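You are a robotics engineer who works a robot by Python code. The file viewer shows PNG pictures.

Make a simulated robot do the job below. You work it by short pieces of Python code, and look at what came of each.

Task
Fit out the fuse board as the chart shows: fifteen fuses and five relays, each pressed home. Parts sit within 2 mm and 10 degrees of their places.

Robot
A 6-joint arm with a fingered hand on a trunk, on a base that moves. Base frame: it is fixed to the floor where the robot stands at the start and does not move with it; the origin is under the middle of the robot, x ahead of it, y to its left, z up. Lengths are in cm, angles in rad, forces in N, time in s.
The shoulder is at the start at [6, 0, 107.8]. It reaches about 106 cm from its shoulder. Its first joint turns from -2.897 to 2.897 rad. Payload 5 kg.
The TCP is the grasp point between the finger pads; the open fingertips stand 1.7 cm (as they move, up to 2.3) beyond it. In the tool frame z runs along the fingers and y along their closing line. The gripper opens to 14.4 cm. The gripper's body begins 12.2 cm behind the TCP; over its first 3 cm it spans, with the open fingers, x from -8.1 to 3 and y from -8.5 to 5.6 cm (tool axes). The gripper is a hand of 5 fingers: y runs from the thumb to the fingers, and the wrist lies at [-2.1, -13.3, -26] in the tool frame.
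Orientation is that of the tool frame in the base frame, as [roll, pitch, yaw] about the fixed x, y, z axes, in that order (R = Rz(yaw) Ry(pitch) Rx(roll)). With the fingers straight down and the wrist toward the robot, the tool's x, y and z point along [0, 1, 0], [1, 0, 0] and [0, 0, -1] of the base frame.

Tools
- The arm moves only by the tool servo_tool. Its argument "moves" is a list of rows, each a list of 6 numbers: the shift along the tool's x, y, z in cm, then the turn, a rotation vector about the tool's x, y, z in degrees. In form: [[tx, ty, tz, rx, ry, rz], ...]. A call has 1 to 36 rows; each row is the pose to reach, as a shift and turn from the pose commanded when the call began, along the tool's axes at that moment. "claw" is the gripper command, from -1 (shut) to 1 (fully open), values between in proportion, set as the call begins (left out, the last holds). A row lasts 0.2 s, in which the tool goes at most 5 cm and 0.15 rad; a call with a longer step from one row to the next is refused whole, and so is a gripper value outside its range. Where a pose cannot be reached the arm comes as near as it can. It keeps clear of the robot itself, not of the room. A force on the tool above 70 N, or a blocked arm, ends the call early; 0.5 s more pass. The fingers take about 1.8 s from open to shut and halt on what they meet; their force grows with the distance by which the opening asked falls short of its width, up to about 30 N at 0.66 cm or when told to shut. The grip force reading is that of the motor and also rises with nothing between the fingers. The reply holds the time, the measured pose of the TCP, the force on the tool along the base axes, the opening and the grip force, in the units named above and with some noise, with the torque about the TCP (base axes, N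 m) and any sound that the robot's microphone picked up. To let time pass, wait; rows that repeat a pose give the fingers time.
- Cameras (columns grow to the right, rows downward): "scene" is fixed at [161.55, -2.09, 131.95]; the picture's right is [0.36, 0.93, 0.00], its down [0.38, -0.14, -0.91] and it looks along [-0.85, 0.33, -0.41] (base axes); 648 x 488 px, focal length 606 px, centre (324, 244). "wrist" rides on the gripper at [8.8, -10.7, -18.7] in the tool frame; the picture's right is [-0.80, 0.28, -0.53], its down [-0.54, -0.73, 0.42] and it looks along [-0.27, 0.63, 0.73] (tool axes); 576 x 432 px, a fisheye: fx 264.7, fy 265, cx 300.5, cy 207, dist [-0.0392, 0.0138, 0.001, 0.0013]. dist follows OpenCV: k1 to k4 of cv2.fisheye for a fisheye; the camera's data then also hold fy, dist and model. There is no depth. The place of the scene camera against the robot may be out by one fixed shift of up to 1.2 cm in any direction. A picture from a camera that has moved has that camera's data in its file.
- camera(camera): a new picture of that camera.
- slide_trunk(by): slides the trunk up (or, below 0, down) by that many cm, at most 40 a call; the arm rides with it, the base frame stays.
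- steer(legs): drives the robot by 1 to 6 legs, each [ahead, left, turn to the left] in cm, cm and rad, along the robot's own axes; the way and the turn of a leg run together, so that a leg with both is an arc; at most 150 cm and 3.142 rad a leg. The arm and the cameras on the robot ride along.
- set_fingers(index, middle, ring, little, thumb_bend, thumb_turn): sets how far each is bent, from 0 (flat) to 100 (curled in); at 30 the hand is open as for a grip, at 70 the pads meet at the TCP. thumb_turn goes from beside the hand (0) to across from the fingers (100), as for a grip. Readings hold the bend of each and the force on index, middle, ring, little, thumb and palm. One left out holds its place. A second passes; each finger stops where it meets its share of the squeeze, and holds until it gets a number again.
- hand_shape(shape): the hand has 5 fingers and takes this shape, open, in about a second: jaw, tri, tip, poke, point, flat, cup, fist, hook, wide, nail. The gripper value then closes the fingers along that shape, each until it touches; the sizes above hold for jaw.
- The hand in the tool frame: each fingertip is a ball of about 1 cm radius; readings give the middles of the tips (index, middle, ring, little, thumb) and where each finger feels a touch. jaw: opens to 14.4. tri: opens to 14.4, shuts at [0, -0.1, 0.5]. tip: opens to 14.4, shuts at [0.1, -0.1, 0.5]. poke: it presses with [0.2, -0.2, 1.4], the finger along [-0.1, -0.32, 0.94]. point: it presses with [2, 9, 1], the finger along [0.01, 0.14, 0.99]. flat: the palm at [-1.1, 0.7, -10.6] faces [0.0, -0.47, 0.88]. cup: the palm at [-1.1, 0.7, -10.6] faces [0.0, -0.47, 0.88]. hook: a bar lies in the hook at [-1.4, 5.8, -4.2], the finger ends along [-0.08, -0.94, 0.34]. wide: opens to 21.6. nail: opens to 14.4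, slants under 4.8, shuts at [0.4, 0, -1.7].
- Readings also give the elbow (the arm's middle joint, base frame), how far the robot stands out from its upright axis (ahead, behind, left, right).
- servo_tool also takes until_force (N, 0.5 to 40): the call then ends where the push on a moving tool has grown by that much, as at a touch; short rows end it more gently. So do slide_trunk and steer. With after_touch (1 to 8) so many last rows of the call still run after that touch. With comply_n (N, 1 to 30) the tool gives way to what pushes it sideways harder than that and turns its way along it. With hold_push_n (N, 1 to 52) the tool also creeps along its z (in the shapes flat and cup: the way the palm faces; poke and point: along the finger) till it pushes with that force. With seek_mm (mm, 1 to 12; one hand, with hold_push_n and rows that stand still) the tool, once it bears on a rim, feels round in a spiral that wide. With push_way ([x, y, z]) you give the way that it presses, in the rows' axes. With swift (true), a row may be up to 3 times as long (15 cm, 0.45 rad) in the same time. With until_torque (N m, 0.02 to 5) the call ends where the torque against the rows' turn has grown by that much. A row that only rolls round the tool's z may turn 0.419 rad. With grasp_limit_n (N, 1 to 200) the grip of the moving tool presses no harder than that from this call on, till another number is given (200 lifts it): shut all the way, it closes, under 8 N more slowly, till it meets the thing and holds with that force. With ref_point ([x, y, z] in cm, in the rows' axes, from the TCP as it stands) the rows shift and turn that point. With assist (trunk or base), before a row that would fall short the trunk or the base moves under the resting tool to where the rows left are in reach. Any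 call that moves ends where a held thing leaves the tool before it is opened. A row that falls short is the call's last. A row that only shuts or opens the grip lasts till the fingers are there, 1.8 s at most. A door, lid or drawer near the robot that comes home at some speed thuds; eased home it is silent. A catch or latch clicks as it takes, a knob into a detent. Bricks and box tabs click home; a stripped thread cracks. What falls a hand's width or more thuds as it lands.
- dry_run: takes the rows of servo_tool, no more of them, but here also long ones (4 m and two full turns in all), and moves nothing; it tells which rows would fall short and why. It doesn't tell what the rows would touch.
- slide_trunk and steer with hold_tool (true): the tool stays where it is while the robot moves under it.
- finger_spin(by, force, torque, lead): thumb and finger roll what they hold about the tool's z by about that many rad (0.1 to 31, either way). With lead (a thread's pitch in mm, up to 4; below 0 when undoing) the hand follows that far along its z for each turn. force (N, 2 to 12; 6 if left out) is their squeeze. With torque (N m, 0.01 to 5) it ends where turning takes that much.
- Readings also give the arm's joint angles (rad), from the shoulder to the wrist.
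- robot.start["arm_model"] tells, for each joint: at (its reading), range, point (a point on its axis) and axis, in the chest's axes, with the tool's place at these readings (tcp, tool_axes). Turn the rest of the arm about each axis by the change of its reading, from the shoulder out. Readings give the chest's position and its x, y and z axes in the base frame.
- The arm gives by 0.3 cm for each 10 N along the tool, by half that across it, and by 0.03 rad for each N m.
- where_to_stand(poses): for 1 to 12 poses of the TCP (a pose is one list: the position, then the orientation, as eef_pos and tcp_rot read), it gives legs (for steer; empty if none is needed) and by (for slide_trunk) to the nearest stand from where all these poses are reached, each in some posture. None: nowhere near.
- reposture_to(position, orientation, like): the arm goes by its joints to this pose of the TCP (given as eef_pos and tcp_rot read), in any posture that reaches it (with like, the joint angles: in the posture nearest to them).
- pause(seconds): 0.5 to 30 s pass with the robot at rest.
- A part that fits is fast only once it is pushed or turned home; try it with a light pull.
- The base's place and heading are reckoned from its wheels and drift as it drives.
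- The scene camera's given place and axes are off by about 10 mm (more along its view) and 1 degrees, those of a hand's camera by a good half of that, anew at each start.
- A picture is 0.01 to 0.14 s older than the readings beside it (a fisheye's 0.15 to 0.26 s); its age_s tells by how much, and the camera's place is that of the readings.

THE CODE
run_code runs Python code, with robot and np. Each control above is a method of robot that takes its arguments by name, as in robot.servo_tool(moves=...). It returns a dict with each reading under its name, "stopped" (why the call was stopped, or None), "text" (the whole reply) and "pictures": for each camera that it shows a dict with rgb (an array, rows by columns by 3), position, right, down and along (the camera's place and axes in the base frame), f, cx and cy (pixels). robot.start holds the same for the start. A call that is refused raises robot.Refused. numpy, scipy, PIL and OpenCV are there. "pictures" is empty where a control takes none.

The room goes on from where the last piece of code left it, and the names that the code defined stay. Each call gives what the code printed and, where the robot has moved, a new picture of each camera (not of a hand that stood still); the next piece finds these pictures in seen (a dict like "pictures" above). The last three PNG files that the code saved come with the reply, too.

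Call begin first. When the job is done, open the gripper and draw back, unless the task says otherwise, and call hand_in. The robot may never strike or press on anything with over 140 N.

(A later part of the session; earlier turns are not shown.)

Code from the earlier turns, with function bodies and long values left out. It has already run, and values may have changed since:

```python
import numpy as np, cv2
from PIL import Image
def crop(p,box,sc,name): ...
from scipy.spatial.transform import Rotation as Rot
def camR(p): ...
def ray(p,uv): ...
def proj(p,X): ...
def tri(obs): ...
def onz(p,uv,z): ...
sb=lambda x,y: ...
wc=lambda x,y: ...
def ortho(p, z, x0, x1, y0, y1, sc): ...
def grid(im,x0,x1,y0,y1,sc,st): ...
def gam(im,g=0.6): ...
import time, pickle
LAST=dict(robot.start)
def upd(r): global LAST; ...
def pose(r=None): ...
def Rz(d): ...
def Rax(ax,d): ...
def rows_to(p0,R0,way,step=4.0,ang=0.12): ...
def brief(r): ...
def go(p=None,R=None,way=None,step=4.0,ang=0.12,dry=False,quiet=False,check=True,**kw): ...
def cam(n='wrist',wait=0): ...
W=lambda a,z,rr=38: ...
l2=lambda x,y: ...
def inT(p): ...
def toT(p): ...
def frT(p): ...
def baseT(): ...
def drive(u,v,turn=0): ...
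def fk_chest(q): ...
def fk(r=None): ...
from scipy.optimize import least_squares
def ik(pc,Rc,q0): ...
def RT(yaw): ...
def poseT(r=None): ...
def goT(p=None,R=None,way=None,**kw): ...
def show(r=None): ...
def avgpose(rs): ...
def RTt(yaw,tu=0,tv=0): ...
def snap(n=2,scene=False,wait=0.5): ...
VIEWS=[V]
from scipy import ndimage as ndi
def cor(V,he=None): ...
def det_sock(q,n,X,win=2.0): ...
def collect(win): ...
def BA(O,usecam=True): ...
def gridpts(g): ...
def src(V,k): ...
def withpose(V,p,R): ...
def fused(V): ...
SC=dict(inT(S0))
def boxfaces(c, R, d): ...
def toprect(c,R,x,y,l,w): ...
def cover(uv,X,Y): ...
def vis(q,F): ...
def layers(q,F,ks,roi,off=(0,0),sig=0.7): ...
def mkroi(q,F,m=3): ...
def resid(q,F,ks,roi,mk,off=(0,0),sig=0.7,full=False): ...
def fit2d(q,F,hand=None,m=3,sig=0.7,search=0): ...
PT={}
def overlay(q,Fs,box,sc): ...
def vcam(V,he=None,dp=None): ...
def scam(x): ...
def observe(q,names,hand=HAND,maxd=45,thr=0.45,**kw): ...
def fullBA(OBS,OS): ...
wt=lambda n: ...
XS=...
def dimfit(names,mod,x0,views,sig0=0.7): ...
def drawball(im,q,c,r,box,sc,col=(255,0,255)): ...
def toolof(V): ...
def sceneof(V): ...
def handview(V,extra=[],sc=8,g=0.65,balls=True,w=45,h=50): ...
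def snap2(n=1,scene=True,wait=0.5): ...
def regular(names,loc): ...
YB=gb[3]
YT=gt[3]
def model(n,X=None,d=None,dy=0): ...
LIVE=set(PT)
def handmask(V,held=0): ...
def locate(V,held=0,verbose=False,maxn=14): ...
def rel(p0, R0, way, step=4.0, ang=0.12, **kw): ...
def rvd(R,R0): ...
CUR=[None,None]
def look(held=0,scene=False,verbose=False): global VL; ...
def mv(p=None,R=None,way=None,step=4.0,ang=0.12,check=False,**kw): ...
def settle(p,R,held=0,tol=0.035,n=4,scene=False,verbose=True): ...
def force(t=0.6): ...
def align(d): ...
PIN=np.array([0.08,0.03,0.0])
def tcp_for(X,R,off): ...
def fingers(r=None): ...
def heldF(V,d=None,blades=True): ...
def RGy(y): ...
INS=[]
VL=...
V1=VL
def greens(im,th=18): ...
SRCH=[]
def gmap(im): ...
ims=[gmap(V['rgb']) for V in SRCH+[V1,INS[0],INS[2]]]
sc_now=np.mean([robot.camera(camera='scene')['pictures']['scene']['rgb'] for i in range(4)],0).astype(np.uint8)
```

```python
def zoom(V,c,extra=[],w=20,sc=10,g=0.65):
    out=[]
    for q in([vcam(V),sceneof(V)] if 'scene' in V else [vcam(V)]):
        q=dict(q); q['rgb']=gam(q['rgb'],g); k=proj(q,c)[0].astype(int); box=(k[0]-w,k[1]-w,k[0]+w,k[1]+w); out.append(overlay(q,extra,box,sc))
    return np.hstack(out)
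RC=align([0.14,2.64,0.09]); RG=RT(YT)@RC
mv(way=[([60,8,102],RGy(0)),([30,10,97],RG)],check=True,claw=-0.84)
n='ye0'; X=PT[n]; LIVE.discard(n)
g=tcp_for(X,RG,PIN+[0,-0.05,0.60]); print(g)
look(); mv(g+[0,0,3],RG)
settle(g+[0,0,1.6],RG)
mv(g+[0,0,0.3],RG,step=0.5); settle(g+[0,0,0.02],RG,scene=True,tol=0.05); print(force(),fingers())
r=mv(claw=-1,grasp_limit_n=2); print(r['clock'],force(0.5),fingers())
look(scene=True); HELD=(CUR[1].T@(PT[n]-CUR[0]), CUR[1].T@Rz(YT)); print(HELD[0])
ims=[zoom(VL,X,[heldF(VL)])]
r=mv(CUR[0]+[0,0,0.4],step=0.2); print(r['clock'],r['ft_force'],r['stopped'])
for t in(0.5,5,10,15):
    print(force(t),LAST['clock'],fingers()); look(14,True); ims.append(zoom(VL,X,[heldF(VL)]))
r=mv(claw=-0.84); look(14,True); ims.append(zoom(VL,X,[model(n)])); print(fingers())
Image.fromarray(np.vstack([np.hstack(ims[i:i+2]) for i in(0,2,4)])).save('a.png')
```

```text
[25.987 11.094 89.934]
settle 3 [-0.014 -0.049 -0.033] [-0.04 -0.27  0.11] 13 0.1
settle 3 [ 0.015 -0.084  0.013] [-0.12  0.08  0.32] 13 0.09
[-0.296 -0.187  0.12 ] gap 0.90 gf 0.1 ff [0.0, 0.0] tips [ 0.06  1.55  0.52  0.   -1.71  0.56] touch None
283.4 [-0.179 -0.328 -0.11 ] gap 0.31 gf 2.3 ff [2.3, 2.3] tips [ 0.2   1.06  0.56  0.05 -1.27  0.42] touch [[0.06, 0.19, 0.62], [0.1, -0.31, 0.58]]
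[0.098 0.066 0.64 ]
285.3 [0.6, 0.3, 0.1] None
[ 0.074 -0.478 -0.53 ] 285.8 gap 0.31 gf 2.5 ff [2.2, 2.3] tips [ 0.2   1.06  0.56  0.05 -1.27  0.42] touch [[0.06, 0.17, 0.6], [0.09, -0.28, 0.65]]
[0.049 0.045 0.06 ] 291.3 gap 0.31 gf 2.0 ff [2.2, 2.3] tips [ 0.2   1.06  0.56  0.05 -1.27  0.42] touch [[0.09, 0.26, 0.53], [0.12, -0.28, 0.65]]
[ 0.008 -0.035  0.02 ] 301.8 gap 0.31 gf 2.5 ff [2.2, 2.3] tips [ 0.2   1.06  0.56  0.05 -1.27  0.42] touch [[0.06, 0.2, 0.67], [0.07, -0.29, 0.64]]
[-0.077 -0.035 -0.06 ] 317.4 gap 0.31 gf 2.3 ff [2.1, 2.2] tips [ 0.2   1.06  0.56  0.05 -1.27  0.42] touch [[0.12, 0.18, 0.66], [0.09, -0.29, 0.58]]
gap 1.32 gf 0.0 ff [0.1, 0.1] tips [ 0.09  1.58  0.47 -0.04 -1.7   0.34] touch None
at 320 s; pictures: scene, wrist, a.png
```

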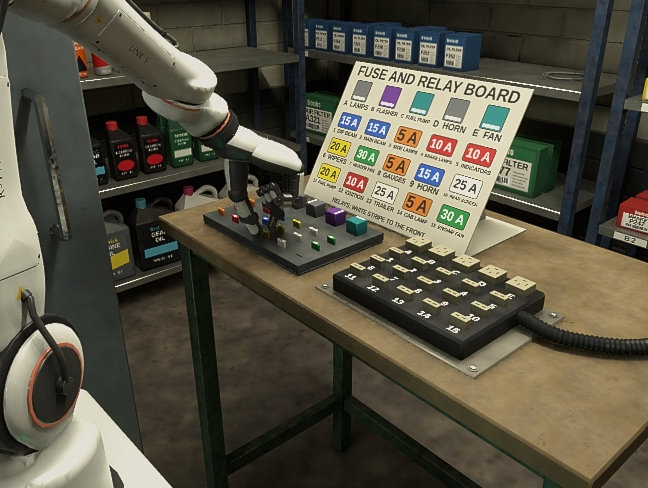

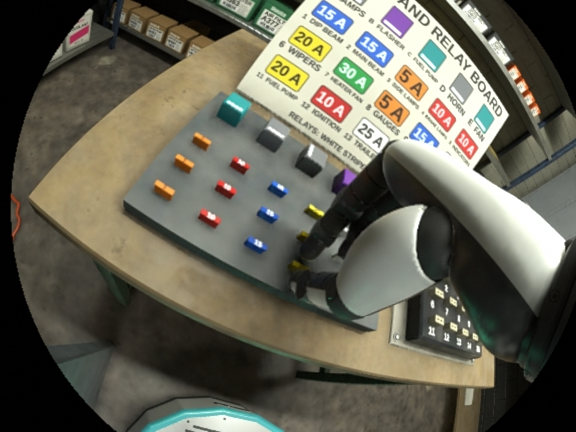

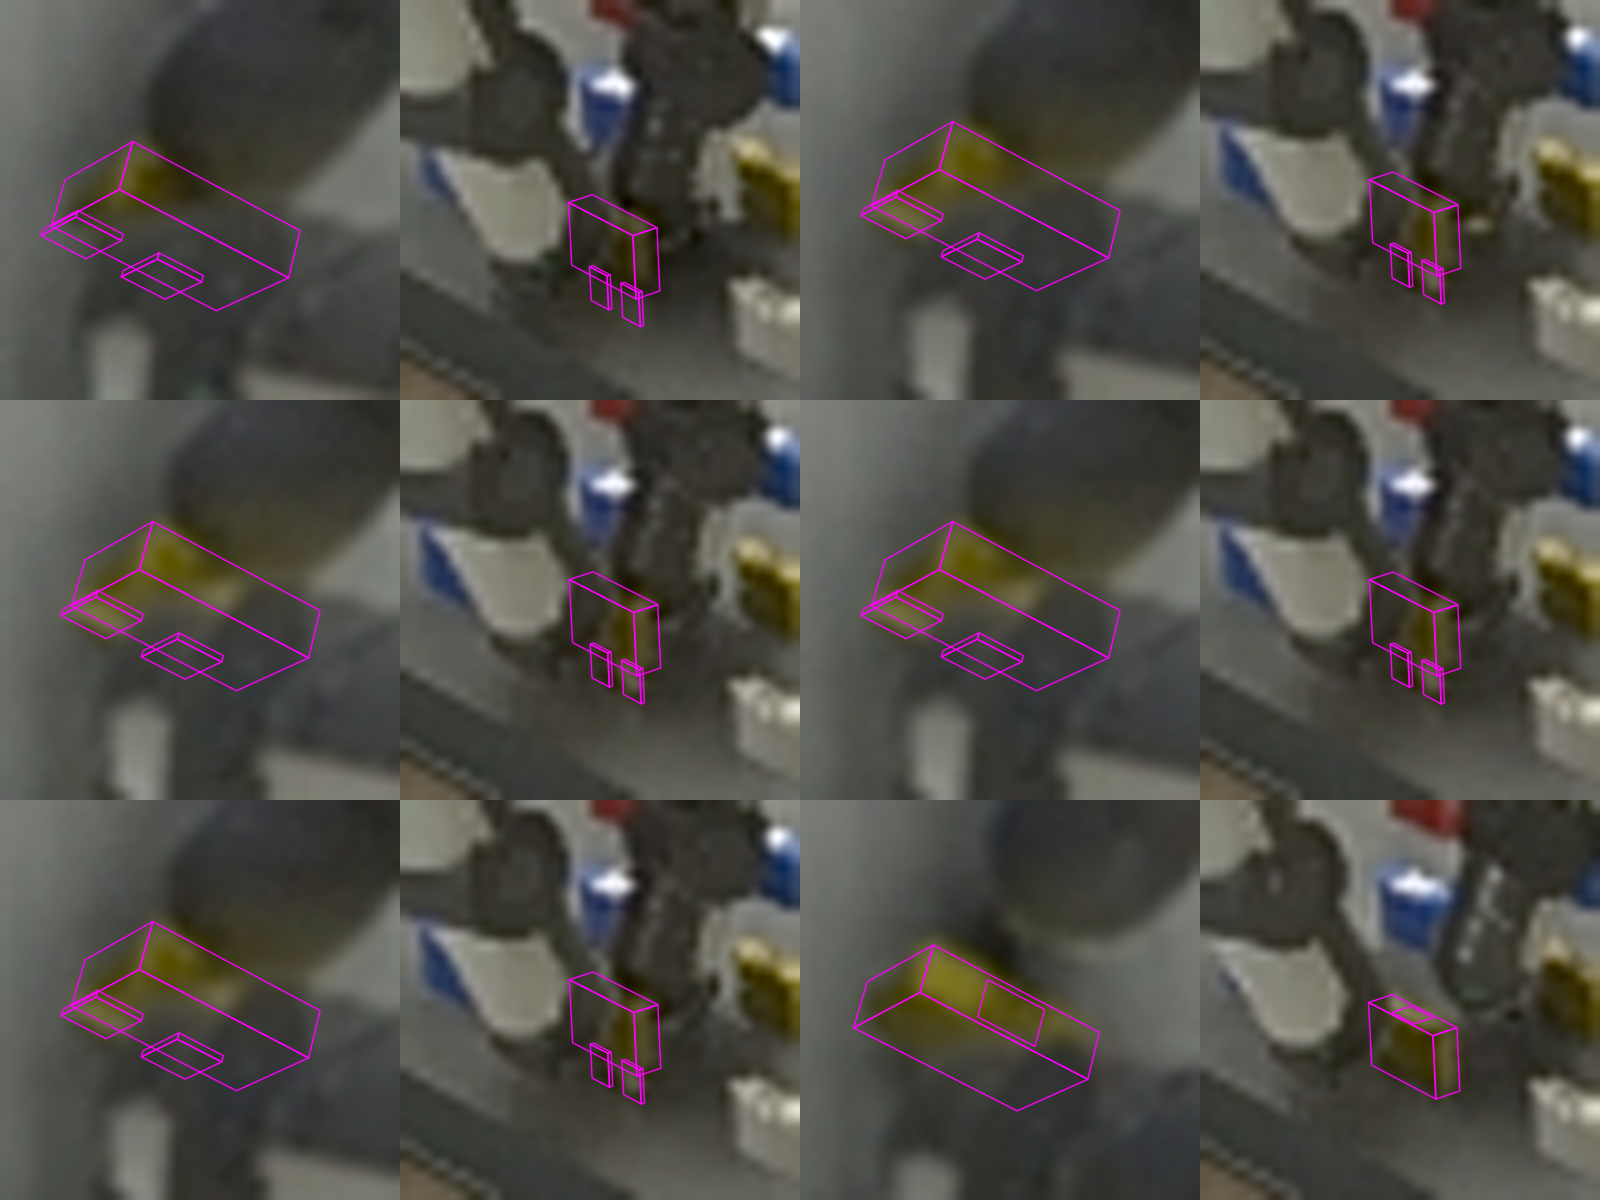

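```python
look(); settle(g+[0,0.04,0.02],RG,tol=0.06); print(force(),fingers())
r=mv(claw=-1,grasp_limit_n=2); print(r['clock'],force(0.5),fingers())
look(14); HELD=(CUR[1].T@(PT[n]-CUR[0]), CUR[1].T@Rz(YT)); print(HELD[0]); p0=CUR[0].copy()
r=mv(way=[(p0+[0,0,1.1],RG),(p0+[0,-0.7,1.1],RG)],step=0.3); print(r['stopped'],fingers())
look(14,True); ims=[zoom(VL,X,[heldF(VL)])]
for dz in(0.8,0.65,0.5,0.35,0.2):
    r=mv(p0+[0,-0.7,dz],step=0.15); F=force(0.5); print(dz,F,fingers(),r['stopped'])
    if F[2]>8: break
look(14,True); print(CUR[0]-p0); ims.append(zoom(VL,X,[heldF(VL)])); ims.append(zoom(VL,X,[])); ims.append(zoom(VL,X,[],g=0.4))
Image.fromarray(np.vstack([np.hstack(ims[i:i+2]) for i in(0,2)])).save('a.png')
```

```text
settle 1 [0.001 0.02  0.028] [-0.16  0.02 -0.19] 13 0.09
[-0.005 -0.041 -0.17 ] gap 1.32 gf 0.0 ff [0.0, 0.0] tips [ 0.09  1.58  0.47 -0.04 -1.7   0.34] touch None
323.3 [ 0.013 -0.134 -0.14 ] gap 0.35 gf 2.1 ff [1.5, 1.4] tips [ 0.21  1.28  0.54  0.01 -1.19  0.39] touch [[0.06, 0.26, 0.77], [0.13, -0.17, 0.65]]
[ 0.078 -0.073  0.649]
None gap 0.35 gf 2.0 ff [1.2, 1.3] tips [ 0.21  1.28  0.54  0.01 -1.19  0.39] touch [[0.08, 0.35, 0.71], [0.12, -0.24, 0.72]]
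0.8 [ 0.016  0.294 -0.36 ] gap 0.20 gf 2.3 ff [1.4, 1.5] tips [ 0.21  1.28  0.54  0.01 -1.1   0.58] touch [[0.11, 0.31, 0.79], [0.12, -0.24, 0.67]] None
0.65 [-0.222 -0.161  0.27 ] gap 0.20 gf 1.7 ff [1.3, 1.5] tips [ 0.21  1.28  0.54  0.01 -1.1   0.58] touch [[0.12, 0.34, 0.79], [0.09, -0.15, 0.67]] None
0.5 [-0.011 -0.028  1.13 ] gap 0.22 gf 1.8 ff [1.8, 1.8] tips [ 0.21  1.28  0.54  0.01 -1.1   0.58] touch [[0.09, 0.34, 0.72], [0.14, -0.19, 0.56]] None
0.35 [-0.538  0.302  2.   ] gap 0.22 gf 2.4 ff [2.0, 2.0] tips [ 0.21  1.28  0.54  0.01 -1.1   0.58] touch [[0.12, 0.31, 0.45], [0.06, -0.19, 0.52]] None
0.2 [0.16 0.11 1.5 ] gap 0.22 gf 2.4 ff [1.9, 1.9] tips [ 0.21  1.28  0.54  0.01 -1.1   0.58] touch [[0.07, 0.33, 0.58], [0.11, -0.21, 0.49]] None
[ 0.062 -0.694  0.249]
at 333 s; pictures: scene, wrist, a.png
```

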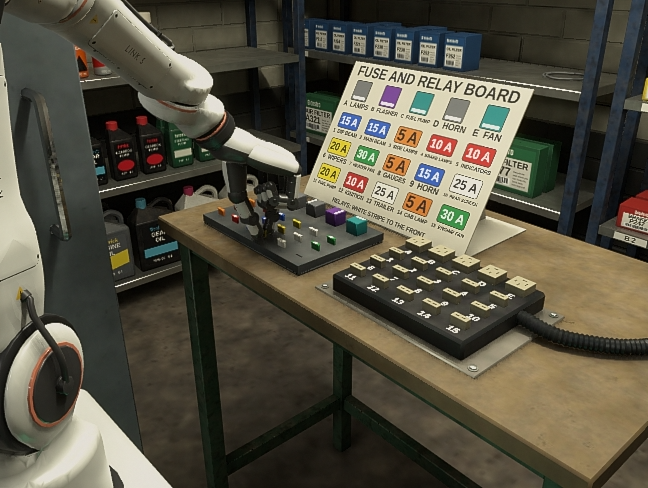

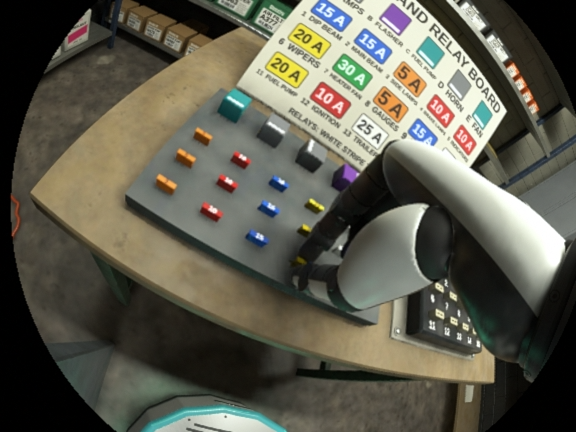

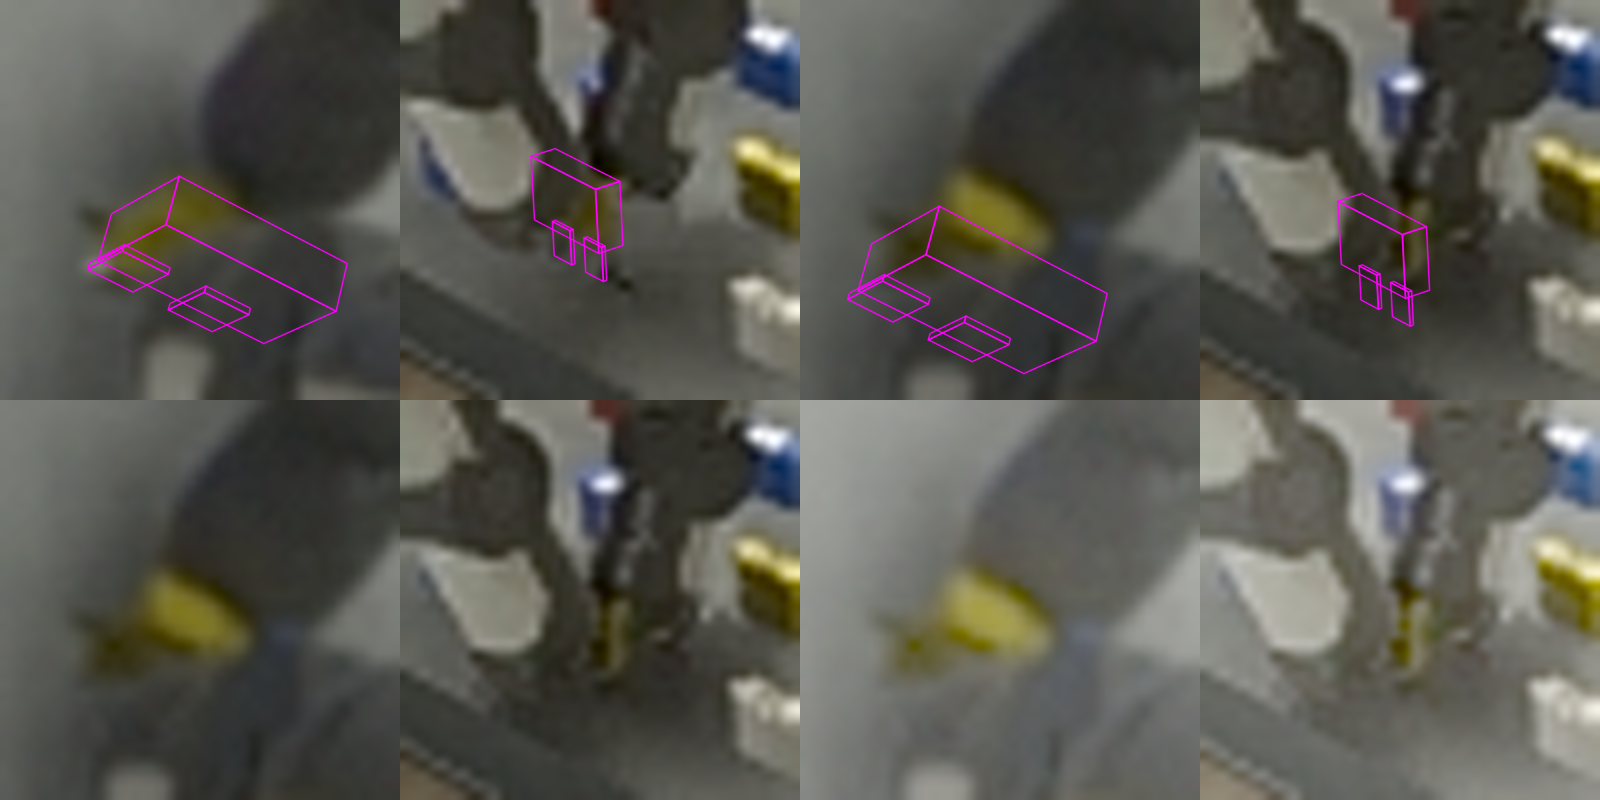

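```python
r=mv(p0+[0.06,-0.7,0.12],step=0.15); print(force(0.5),fingers())
look(14); ZS=88.10
def setheld_from_surface():
    global HELD
    p,R=CUR; Rf=Rz(YT); top=ZS+0.65+1.22
    c=p+R@np.array([HELD[0][0],HELD[0][1],0.6]); c[2]=top; HELD=(R.T@(c-p),R.T@Rf)
setheld_from_surface(); print(HELD[0])
r=mv(CUR[0]+[0,0,1.0],step=0.4); r=mv(claw=-1,grasp_limit_n=3); print(force(2),fingers())
r=mv(way=[(CUR[0]+[0,0,5],RG),([40,12,95],RGy(0))],step=2); print(r['stopped'],fingers())
look(14,True); ims=[np.hstack([zoom(VL,CUR[0]-[0,0,1]),zoom(VL,CUR[0]-[0,0,1],[heldF(VL)])])]
Image.fromarray(np.vstack(ims)).save('a.png')
```

```text
[-0.034  0.302  1.26 ] gap 0.25 gf 1.8 ff [1.9, 2.0] tips [ 0.21  1.28  0.54 -0.09 -1.15  0.4 ] touch [[0.14, 0.51, 0.38], [-0.06, -0.19, 0.33]]
[ 0.078 -0.057  0.108]
[-0.056  0.107 -0.06 ] gap 0.37 gf 3.1 ff [2.8, 2.8] tips [ 0.14  1.13  0.63  0.04 -1.1   0.4 ] touch [[0.07, 0.31, 0.42], [0.12, -0.25, 0.26]]
None gap 0.37 gf 2.9 ff [2.6, 2.7] tips [ 0.14  1.13  0.63  0.04 -1.1   0.4 ] touch [[0.08, 0.29, 0.46], [0.09, -0.24, 0.42]]
at 341 s; pictures: scene, wrist, a.png
```

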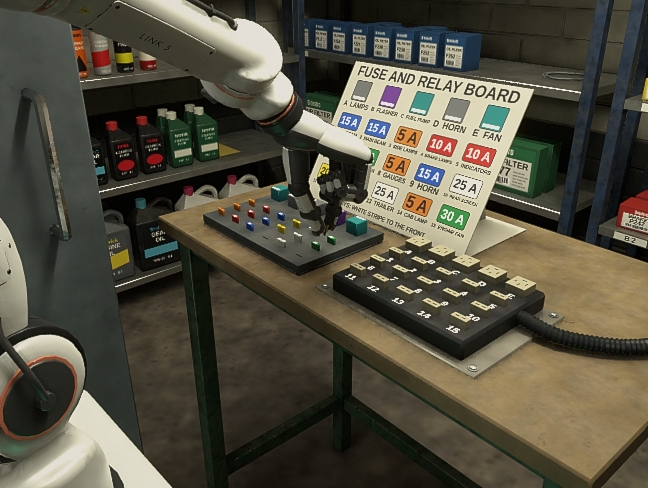

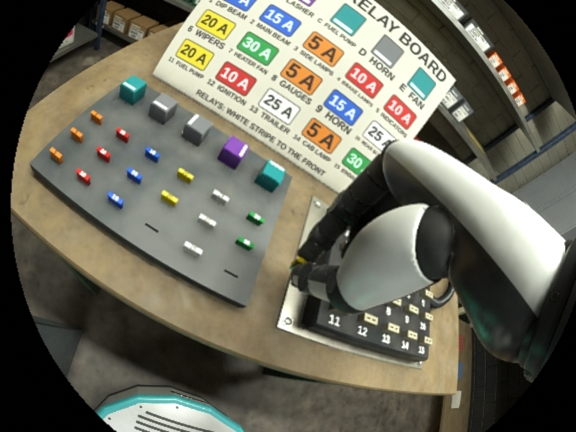

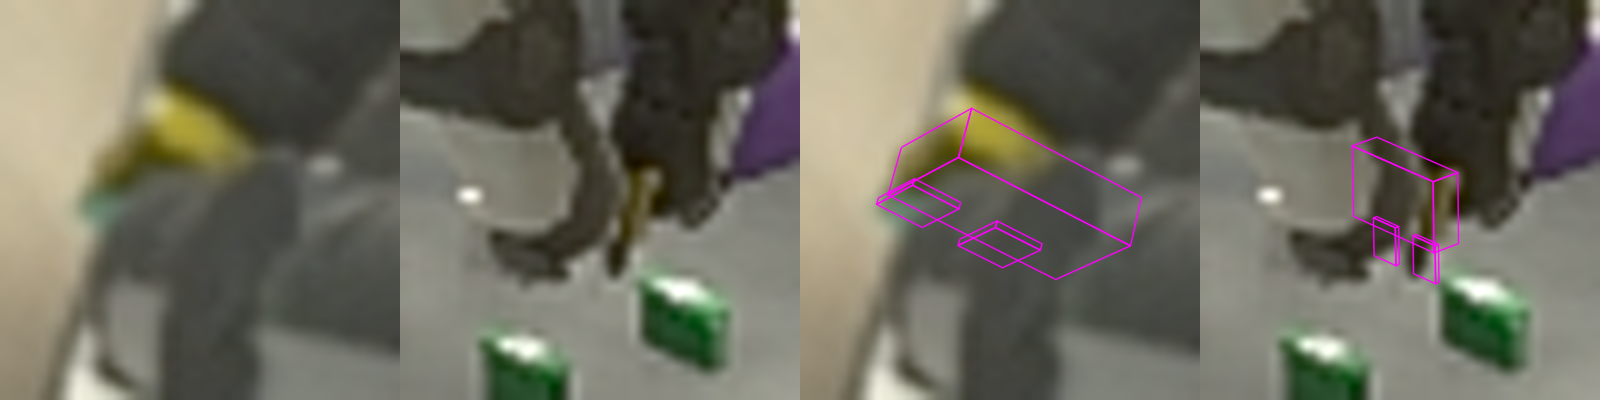

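```python
r=mv(way=[([48,10,96],RGy(0)),([72,9,96],RGy(0)),([80,9,91],RGy(0))],step=2.5,check=True); print(r['stopped'],fingers())
INS=[];ims=[]
for y in(0,-62,-110):
    try: r=mv([80,9,91],RGy(y),check=True)
    except Exception as e: print(e); break
    VL=snap2(2,True); CUR[0],CUR[1]=locate(VL,14,True); INS.append(VL); print(fingers())
    ims.append(np.hstack([zoom(VL,CUR[0]-[0,0,1]),zoom(VL,CUR[0]-[0,0,1],[heldF(VL)])]))
Image.fromarray(np.vstack(ims)).save('a.png')
```

```text
None gap 0.36 gf 3.1 ff [2.5, 2.5] tips [ 0.14  1.13  0.63  0.04 -1.25  0.35] touch [[0.1, 0.3, 0.41], [0.11, -0.3, 0.41]]
n 14 rms 0.03 dp [ 0.015  0.032 -0.005] [-0.01  -0.018  0.013]
gap 0.36 gf 3.2 ff [2.4, 2.5] tips [ 0.14  1.13  0.63  0.04 -1.25  0.35] touch [[0.07, 0.31, 0.34], [0.03, -0.26, 0.33]]
n 7 rms 0.07 dp [ 0.052  0.027 -0.057] [-0.012 -0.007 -0.013]
gap 0.36 gf 3.3 ff [2.4, 2.5] tips [ 0.14  1.13  0.63  0.04 -1.25  0.35] touch [[0.13, 0.29, 0.46], [0.12, -0.25, 0.35]]
no features
gap 0.36 gf 3.6 ff [2.2, 2.4] tips [ 0.14  1.13  0.63  0.04 -1.25  0.35] touch [[0.11, 0.31, 0.38], [0.02, -0.28, 0.33]]
at 354 s; pictures: scene, wrist, a.png
```

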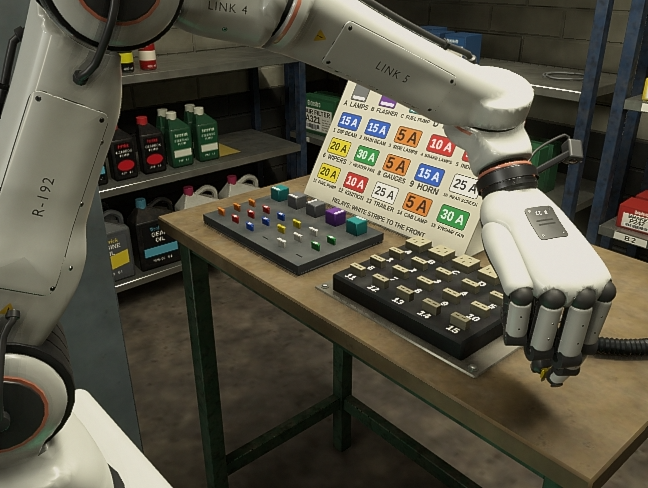

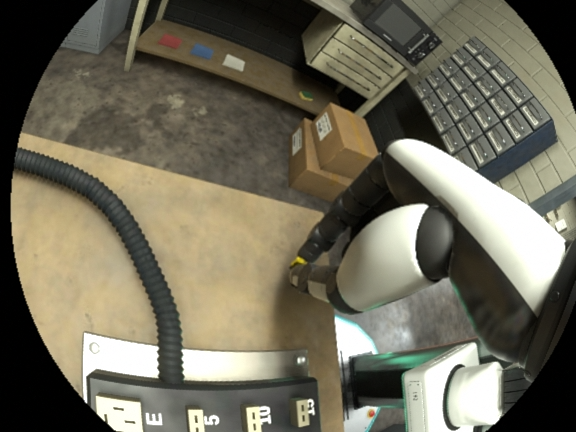

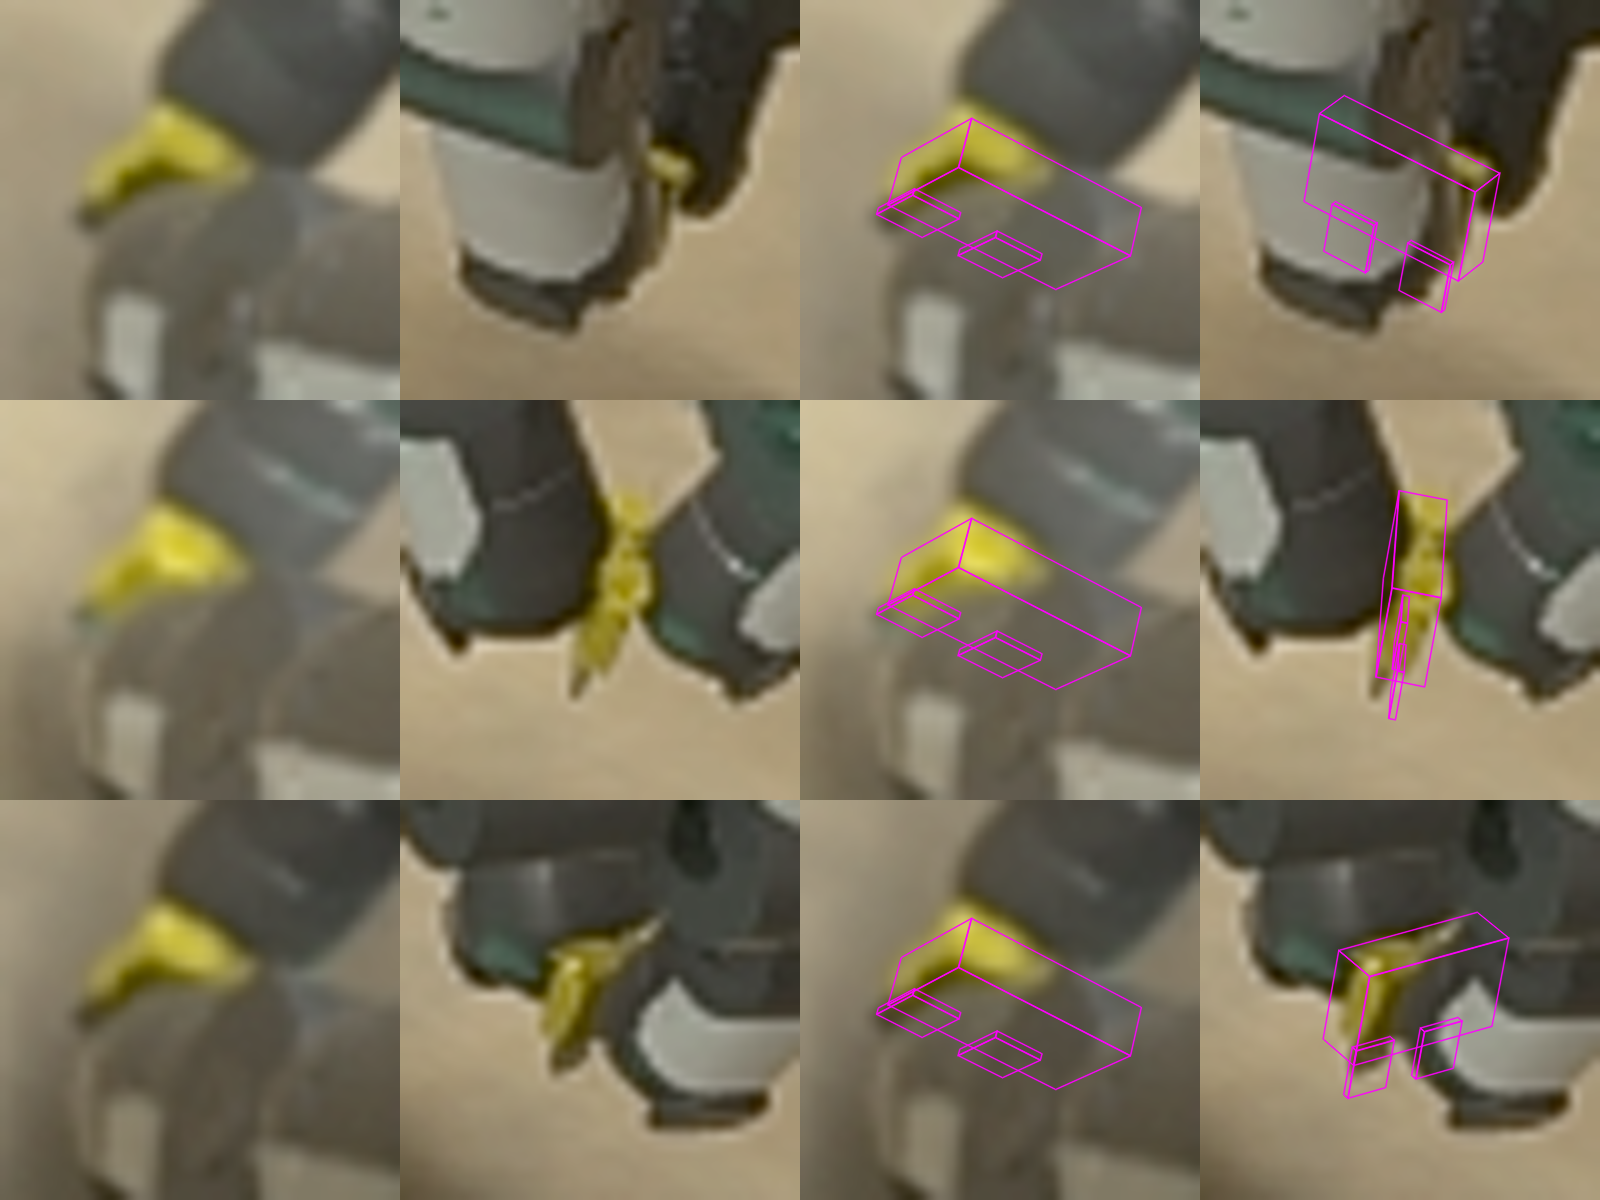

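```python
# refine the scene camera with more features
SC['rgb']=VIEWS[14]['scene']
OS=observe(scam(XS),list(PT),None,200,m=2,sig=0.6,thr=0.7)
print(len(OS),[t[0] for t in OS])
s_=least_squares(lambda x:(proj(scam(x),[PT[t[0]] for t in OS])-np.array([t[1] for t in OS])).ravel(),XS,loss='soft_l1',f_scale=0.15); print(XS,s_.x,s_.fun.std()); XS=s_.x
def intool(V,q):
    tp,tR=toolof(V); return withpose(q,tR.T@(q['position']-tp),tR.T@camR(q))
def rays(q,roi,ss=3):
    x0,y0,x1,y1=roi; X,Y=np.meshgrid(x0-0.5+(np.arange((x1-x0)*ss)+0.5)/ss,y0-0.5+(np.arange((y1-y0)*ss)+0.5)/ss)
    x=(X-q['cx'])/q['f']; y=(Y-q['cy'])/q.get('fy',q['f'])
    if q.get('model')=='fisheye':
        td=np.hypot(x,y)+1e-9; t=td.copy(); k=[-0.0392, 0.0138, 0.001, 0.0013]
        for i in range(8): t=td/(1+k[0]*t**2+k[1]*t**4+k[2]*t**6+k[3]*t**8)
        d=np.stack([np.sin(t)*x/td,np.sin(t)*y/td,np.cos(t)],-1)
    else:
        d=np.stack([x,y,np.ones_like(x)],-1); d/=np.linalg.norm(d,axis=-1,keepdims=True)
    return d@camR(q).T
ims=[]
for V in INS:
    q=intool(V,sceneof(V)); k=proj(q,[0,0,0.8])[0].astype(int); box=(k[0]-18,k[1]-18,k[0]+18,k[1]+18); q['rgb']=gam(q['rgb'],0.7)
    im=cv2.resize(q['rgb'][box[1]:box[3],box[0]:box[2]],None,fx=16,fy=16,interpolation=cv2.INTER_CUBIC); im2=im.copy()
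    drawball(im2,q,np.array([0.17,1.13,0.58]),0.9,box,16,(0,255,255)); drawball(im2,q,np.array([0.04,-1.22,0.38]),1.05,box,16,(0,255,255))
    ims.append(np.vstack([im,im2])); print(box)
Image.fromarray(np.hstack(ims)).save('a.png')
```

```text
43 ['or0', 'or1', 'or2', 're0', 're1', 're2', 'bl0', 'bl1', 'bl2', 'ye0', 'ye1', 'ye2', 'wh0', 'wh1', 'wh2', 'gr0', 'gr1', 'gr2', 'R0', 'R1', 'R2', 'R3', 'R4', 'A', 'B', 'C', 'D', 'E', '1', '2', '3', '4', '5', '6', '7', '8', '9', '10', '11', '12', '13', '14', '15']
[-1.116  1.5   -0.277 -0.015 -0.012 -0.011] [-1.126  1.523 -0.275 -0.015 -0.012 -0.011] 0.08777881337387924
(np.int64(527), np.int64(354), np.int64(563), np.int64(390))
(np.int64(529), np.int64(354), np.int64(565), np.int64(390))
(np.int64(528), np.int64(355), np.int64(564), np.int64(391))
at 354 s; pictures: a.png
```

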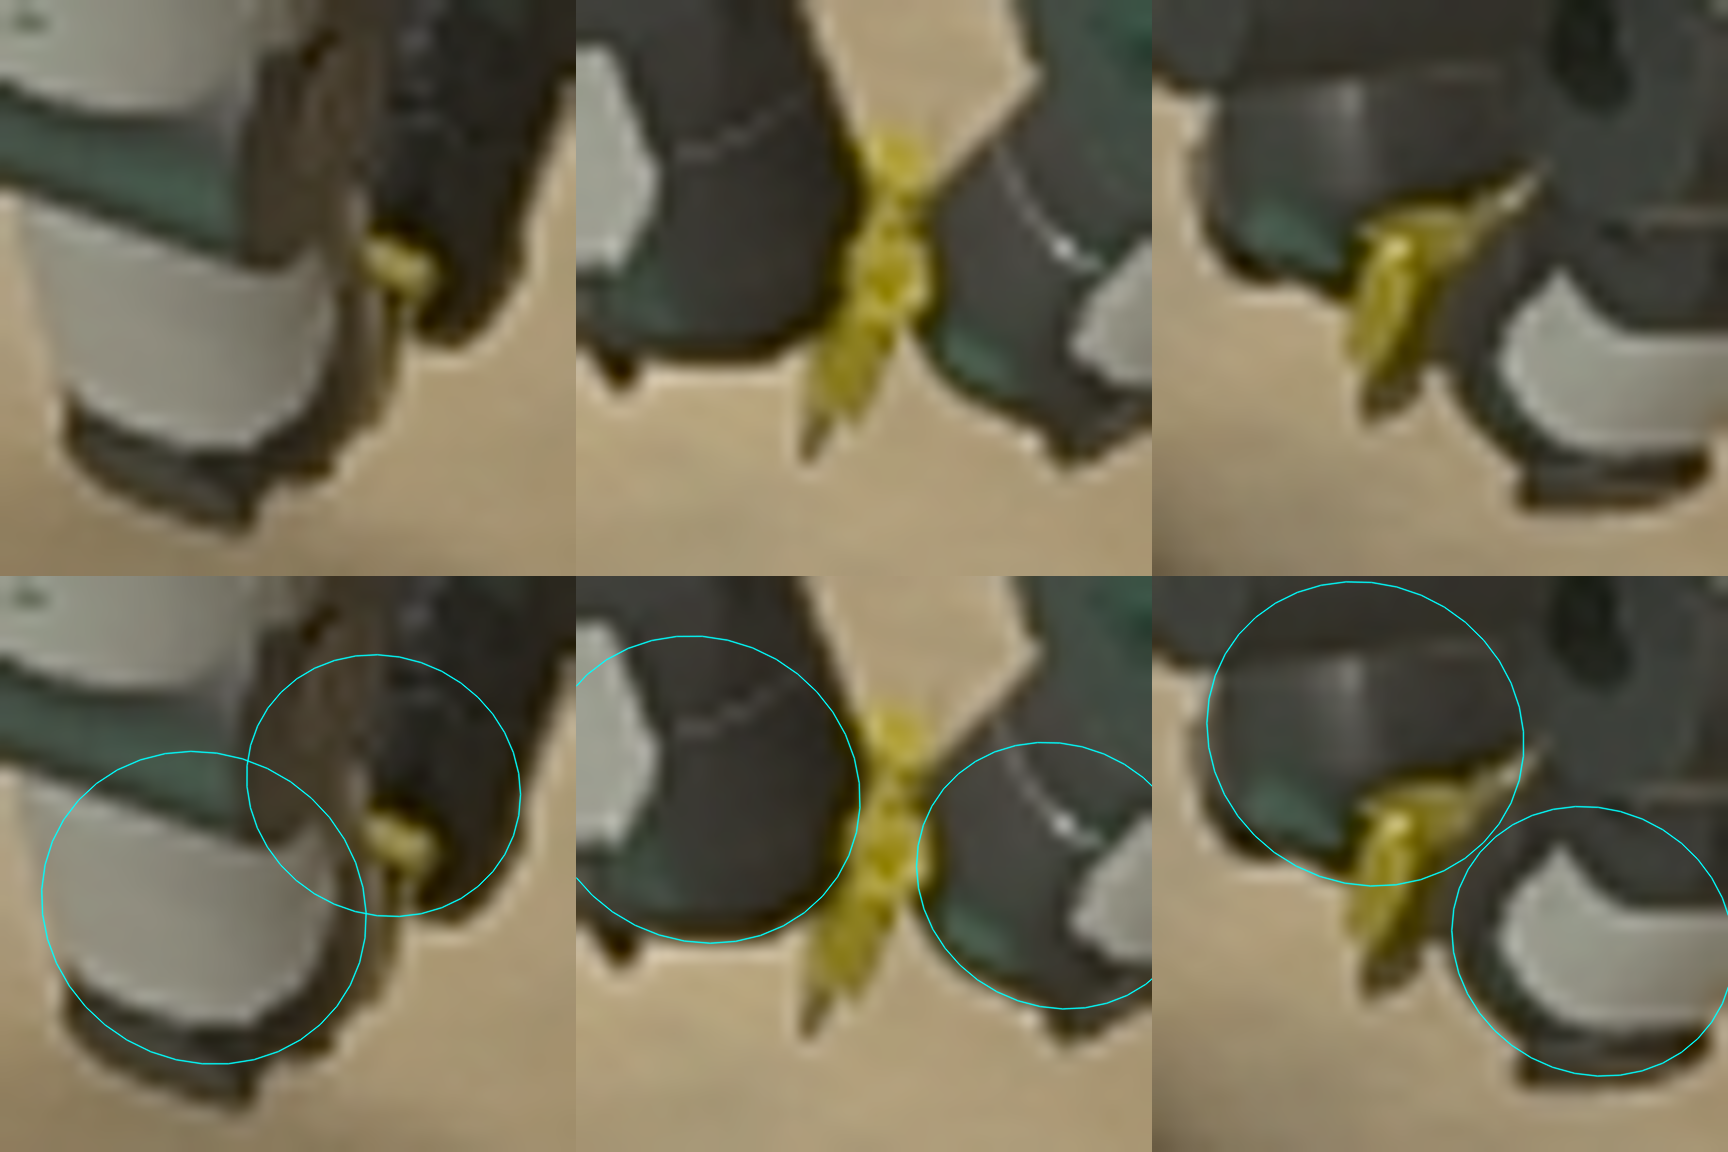

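```python
def hitbox(o,D,c,R,h):
    # c centre, h half sizes
    ol=R.T@(o-c); Dl=D@R; inv=1/np.where(np.abs(Dl)<1e-9,1e-9,Dl); t1=(-h-ol)*inv; t2=(h-ol)*inv
    tn=np.minimum(t1,t2); tf=np.maximum(t1,t2).min(-1); ax=tn.argmax(-1); tn=tn.max(-1)
    return np.where(tn<tf,tn,np.inf),ax
def hitcaps(o,D,a,b,r):
    w=a-o; t=D@w; d2=w@w-t*t; ts=np.where(d2<r*r,t-np.sqrt(np.maximum(r*r-d2,0)),np.inf)
    ax=b-a; L=np.linalg.norm(ax); ax=ax/L; dp=D@ax; Dp=D-dp[...,None]*ax; wp=w-(w@ax)*ax
    A=(Dp*Dp).sum(-1); B=Dp@wp; disc=B*B-A*(wp@wp-r*r); tc=(B-np.sqrt(np.maximum(disc,0)))/A; s=tc*dp-w@ax
    return np.minimum(ts,np.where((disc>0)&(s>0)&(s<L),tc,np.inf))
FG=dict(L=1.88,Wc=0.5,Hc=0.3,Wb=0.42,H=1.22,bl=0.62)
def fuseparts(c,R,G=FG):
    P=[(c+R@[0,0,-G['Hc']/2],np.array([G['L']/2,G['Wc']/2,G['Hc']/2]),3),(c+R@[0,0,-G['H']/2-0.01],np.array([G['L']/2-0.02,G['Wb']/2,G['H']/2-0.01]),3)]
    for s in(-1,1): P.append((c+R@[s*0.468,0,-G['H']-G['bl']/2],np.array([0.26,0.035,G['bl']/2]),6))
    return P
def rend(it,c,R,ci,ct,G=FG,do=(0,0,0),parts=None):
    o=it['o']+do; D=it['D']; T=np.full(D.shape[:2],np.inf); ID=np.zeros(D.shape[:2],int)
    for k,(a,dr,r) in enumerate(((ci,[0,1.5,-2.6],0.9),(ct,[0,-1.0,-2.8],1.06))):
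        t=hitcaps(o,D,a,a+dr,r); m=t<T; T[m]=t[m]; ID[m]=1+k
    for cc_,h,base in (parts or fuseparts(c,R,G)):
        t,ax=hitbox(o,D,cc_,R,h); m=t<T; T[m]=t[m]; ID[m]=base+(ax[m] if base==3 else 0)
    return ID
S4=4
def lay(ID,sig):
    H,W_=ID.shape; return np.stack([cv2.GaussianBlur((ID==k).astype(np.float32),(0,0),sig*S4).reshape(H//S4,S4,W_//S4,S4).mean((1,3)) for k in range(7)],-1)
def mkitems(Vs,w=(17,15),use=('w','s')):
    its=[]
    for V in Vs:
        for kind in use:
            if kind=='s' and 'scene' not in V: continue
            q=intool(V,vcam(V) if kind=='w' else sceneof(V)); k=proj(q,[0.3 if kind=='w' else 0,0,1.0])[0].astype(int); ww=w[kind=='s']; roi=(k[0]-ww,k[1]-ww,k[0]+ww,k[1]+ww)
            its.append(dict(q=q,kind=kind,roi=roi,o=q['position'],D=rays(q,roi,S4),I=q['rgb'][roi[1]:roi[3],roi[0]:roi[2]].astype(float),sig=0.85 if kind=='w' else 0.55))
    return its
RF0=np.array([[-1,0,0],[0,1,0],[0,0,-1.]])   # upright part in the tool frame
def unpack(x): return x[:3],Rot.from_rotvec(x[3:6]/2).as_matrix()@RF0,x[6:9],x[9:12]
def fitheld(its,x0,sig0,G=FG,iters=3,geo=False):
    x=np.r_[x0,np.zeros(2*len(its))]; xp=x.copy(); sg=np.r_[sig0,[0.04]*(2*len(its))]
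    keys=list(G)
    if geo: x=np.r_[x,[G[k] for k in keys]]; xp=x.copy(); sg=np.r_[sg,[0.1]*len(keys)]
    def one(x,j,full=False):
        it=its[j]; GG=dict(zip(keys,x[-len(keys):])) if geo else G
        do=(it['q']['right']*x[12+2*j]+it['q']['down']*x[13+2*j])*(1 if it['kind']=='s' else 0.1)
        ID=rend(it,*unpack(x),GG,do); L=lay(ID,it['sig'])
        if 'mk' not in it or full=='mask':
            f=L[...,3:].sum(-1)>0.25; it['mk']=cv2.dilate(f.astype(np.uint8),cv2.getStructuringElement(cv2.MORPH_ELLIPSE,(7,7)))>0
        A=L[it['mk']]; I=it['I'][it['mk']]; mu=I.mean(0); col=np.linalg.solve(A.T@A+0.05*np.eye(7),A.T@(I-mu))
        if full: return L@col+mu
        return ((A@col+mu-I)/it.get('sd',12)).ravel()*0.3
    for k in range(iters):
        for j in range(len(its)): one(x,j,'mask')
        for kk in range(3):
            r=[one(x,j) for j in range(len(its))]; r0=np.concatenate(r); J=np.zeros((len(r0),len(x))); ofs=np.r_[0,np.cumsum([len(a) for a in r])]
            for i in range(len(x)):
                h=0.03; d=np.zeros(len(x)); d[i]=h
                for j in range(len(its)):
                    if 12<=i<12+2*len(its) and (i-12)//2!=j: continue
                    J[ofs[j]:ofs[j+1],i]=(one(x+d,j)-one(x-d,j))/(2*h)
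            w=1/np.sqrt(1+(r0/0.5)**2); Hh=J.T@(J*w[:,None])+np.diag(1/sg**2); dx=-np.linalg.solve(Hh,J.T@(w*r0)+(x-xp)/sg**2); x=x+np.clip(dx,-0.12,0.12)
            if np.abs(dx).max()<0.004: break
        if kk==0: break
    pics=[np.vstack([it['I'],np.where(it['mk'][...,None],one(x,j,True),it['I']*0.4)]) for j,it in enumerate(its)]
    return x,np.sqrt(np.diag(np.linalg.inv(Hh))),np.hstack([cv2.resize(gam(np.clip(p,0,255),0.7),(280,560),interpolation=cv2.INTER_CUBIC) for p in pics])
def tipof(x,G=FG):
    c,R,_,_=unpack(x); return c+R@[0,0,-G['H']-G['bl']]
t0=time.time()
its=mkitems(INS[:1])+mkitems(INS[1:],use=('s',))+mkitems(INS[1:2],use=('w',))
x0=np.r_[0.08,0.08,0.05,2*np.radians([6,0,-3]),0.17,1.15,0.58,0.04,-1.22,0.38]
SG=np.r_[0.2,0.2,0.2,0.3,0.3,0.2,[0.06]*6]
x,sd,pic=fitheld(its,x0,SG,geo=True); print(time.time()-t0); print(x[:3],np.degrees(x[3:6]/2),x[6:12],x[12:22],x[22:]); print(sd); print(tipof(x,dict(zip(FG,x[22:]))))
Image.fromarray(pic).save('a.png')
```

```text
58.35989785194397
[0.225 0.055 0.163] [12.021 -0.076 -3.07 ] [ 0.135  0.987  0.508 -0.006 -1.106  0.277] [-0.011  0.012  0.     0.021  0.028  0.004  0.004  0.046  0.007 -0.017] [1.818 0.535 0.281 0.387 1.162 0.618]
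[0.017 0.016 0.02  0.024 0.03  0.03  0.017 0.019 0.024 0.016 0.015 0.02  0.038 0.038 0.023 0.02  0.015 0.022 0.02  0.023 0.039 0.038 0.031 0.026 0.076 0.034
 0.037 0.043]
[ 0.212 -0.316  1.904]
at 354 s; pictures: a.png
```

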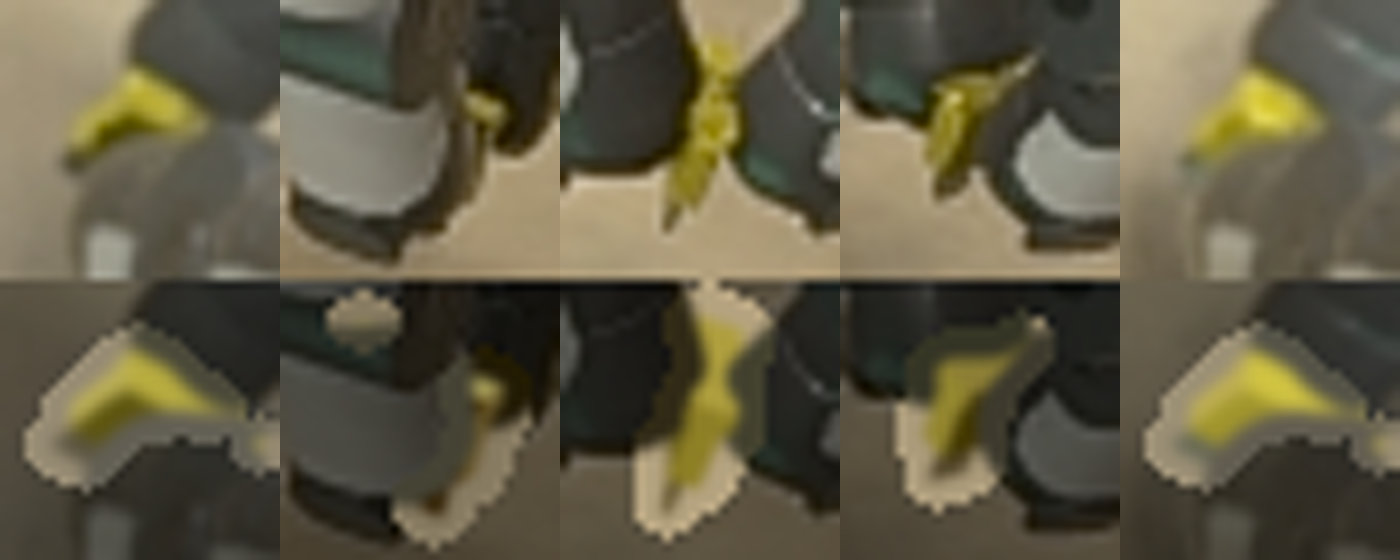

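```python
FG.update(L=1.84,Wc=0.52,Hc=0.28,Wb=0.4,H=1.18,bl=0.62)
c_,R_,_,_=unpack(x); HELD=(c_.copy(),R_.copy()); TIP=tipof(x); XH=x.copy()
def place_pose(n,h,d=(0,0)):
    R=Rz(YB)@HELD[1].T; return PT[n]+Rz(YB)@np.array([d[0],d[1],h])-R@TIP,R
sk='11'; LIVE.discard(sk)
p,R=place_pose(sk,4)
r=mv(way=[([78,9,96],RGy(-40)),([70,10,97],R),(p,R)],step=2.5,check=True); print(r['stopped'],fingers())
p,R=place_pose(sk,1.0); look(14); mv(p,R,step=1); settle(p,R,14)
p,R=place_pose(sk,0.3); mv(p,R,step=0.3); settle(p,R,14,tol=0.025,n=6,scene=True); F0=force(1); print(F0)
ims=[np.hstack([zoom(VL,PT[sk]+[0,0,0.8]),zoom(VL,PT[sk]+[0,0,0.8],[heldF(VL),model(sk)])])]
for h in(0.1,0,-0.1,-0.2,-0.3,-0.4,-0.5):
    p,R=place_pose(sk,h); r=mv(p,R,step=0.1); F=force(1); a,b=look(14,True); print(h,(a-p).round(2),F,fingers(),r['stopped']); CUR[0],CUR[1]=p,R
    if F[2]>1.2: break
ims.append(np.hstack([zoom(VL,PT[sk]+[0,0,0.8]),zoom(VL,PT[sk]+[0,0,0.8],[heldF(VL),model(sk)])]))
Image.fromarray(np.vstack(ims)).save('a.png')
```

```text
None gap 0.08 gf 3.2 ff [2.7, 2.6] tips [ 0.14  1.03  0.62  0.08 -1.17  0.52] touch [[0.06, 0.19, 0.38], [0.16, -0.29, 0.37]]
settle 0 [0.006 0.002 0.041] [ 0.13 -0.28  0.04] 14 0.12
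settle 5 [ 0.021  0.095 -0.016] [ 0.48 -0.02 -0.43] 13 0.13
[-0.167  0.01   0.32 ]
0.1 [-0.02 -0.05 -0.  ] [0.055 0.032 0.92 ] gap 0.01 gf 3.0 ff [2.6, 2.6] tips [ 0.14  1.03  0.62 -0.01 -1.2   0.48] touch [[0.23, 0.26, 0.43], [0.01, -0.35, 0.41]] None
0 [-0.05 -0.03 -0.03] [ 0.073 -0.146 -0.17 ] gap 0.35 gf 3.3 ff [2.3, 2.5] tips [ 0.21  0.96  0.49 -0.02 -1.09  0.44] touch [[0.19, 0.22, 0.31], [0.06, -0.17, 0.4]] None
-0.1 [-0.08 -0.04 -0.04] [-0.091 -0.265 -0.13 ] gap 0.35 gf 3.3 ff [2.2, 2.7] tips [ 0.21  0.96  0.49 -0.02 -1.09  0.44] touch [[0.04, 0.22, 0.3], [0.11, -0.25, 0.45]] None
-0.2 [ 0.02 -0.02  0.03] [-0.01  -0.531  0.36 ] gap 0.35 gf 2.3 ff [2.2, 2.9] tips [ 0.21  0.96  0.49 -0.02 -1.09  0.44] touch [[0.11, 0.2, 0.2], [0.09, -0.2, 0.46]] None
-0.3 [-0.02 -0.05  0.01] [ 0.215 -0.671  0.99 ] gap 0.34 gf 3.5 ff [2.2, 2.8] tips [ 0.21  0.96  0.49 -0.02 -1.09  0.44] touch [[0.16, 0.22, 0.33], [0.02, -0.2, 0.48]] None
-0.4 [-0.06 -0.08  0.06] [ 0.388 -0.919  2.05 ] gap 0.32 gf 3.2 ff [2.3, 3.0] tips [ 0.21  0.96  0.49 -0.02 -1.09  0.44] touch [[0.26, 0.22, 0.36], [0.08, -0.21, 0.46]] None
at 382 s; pictures: scene, wrist, a.png
```

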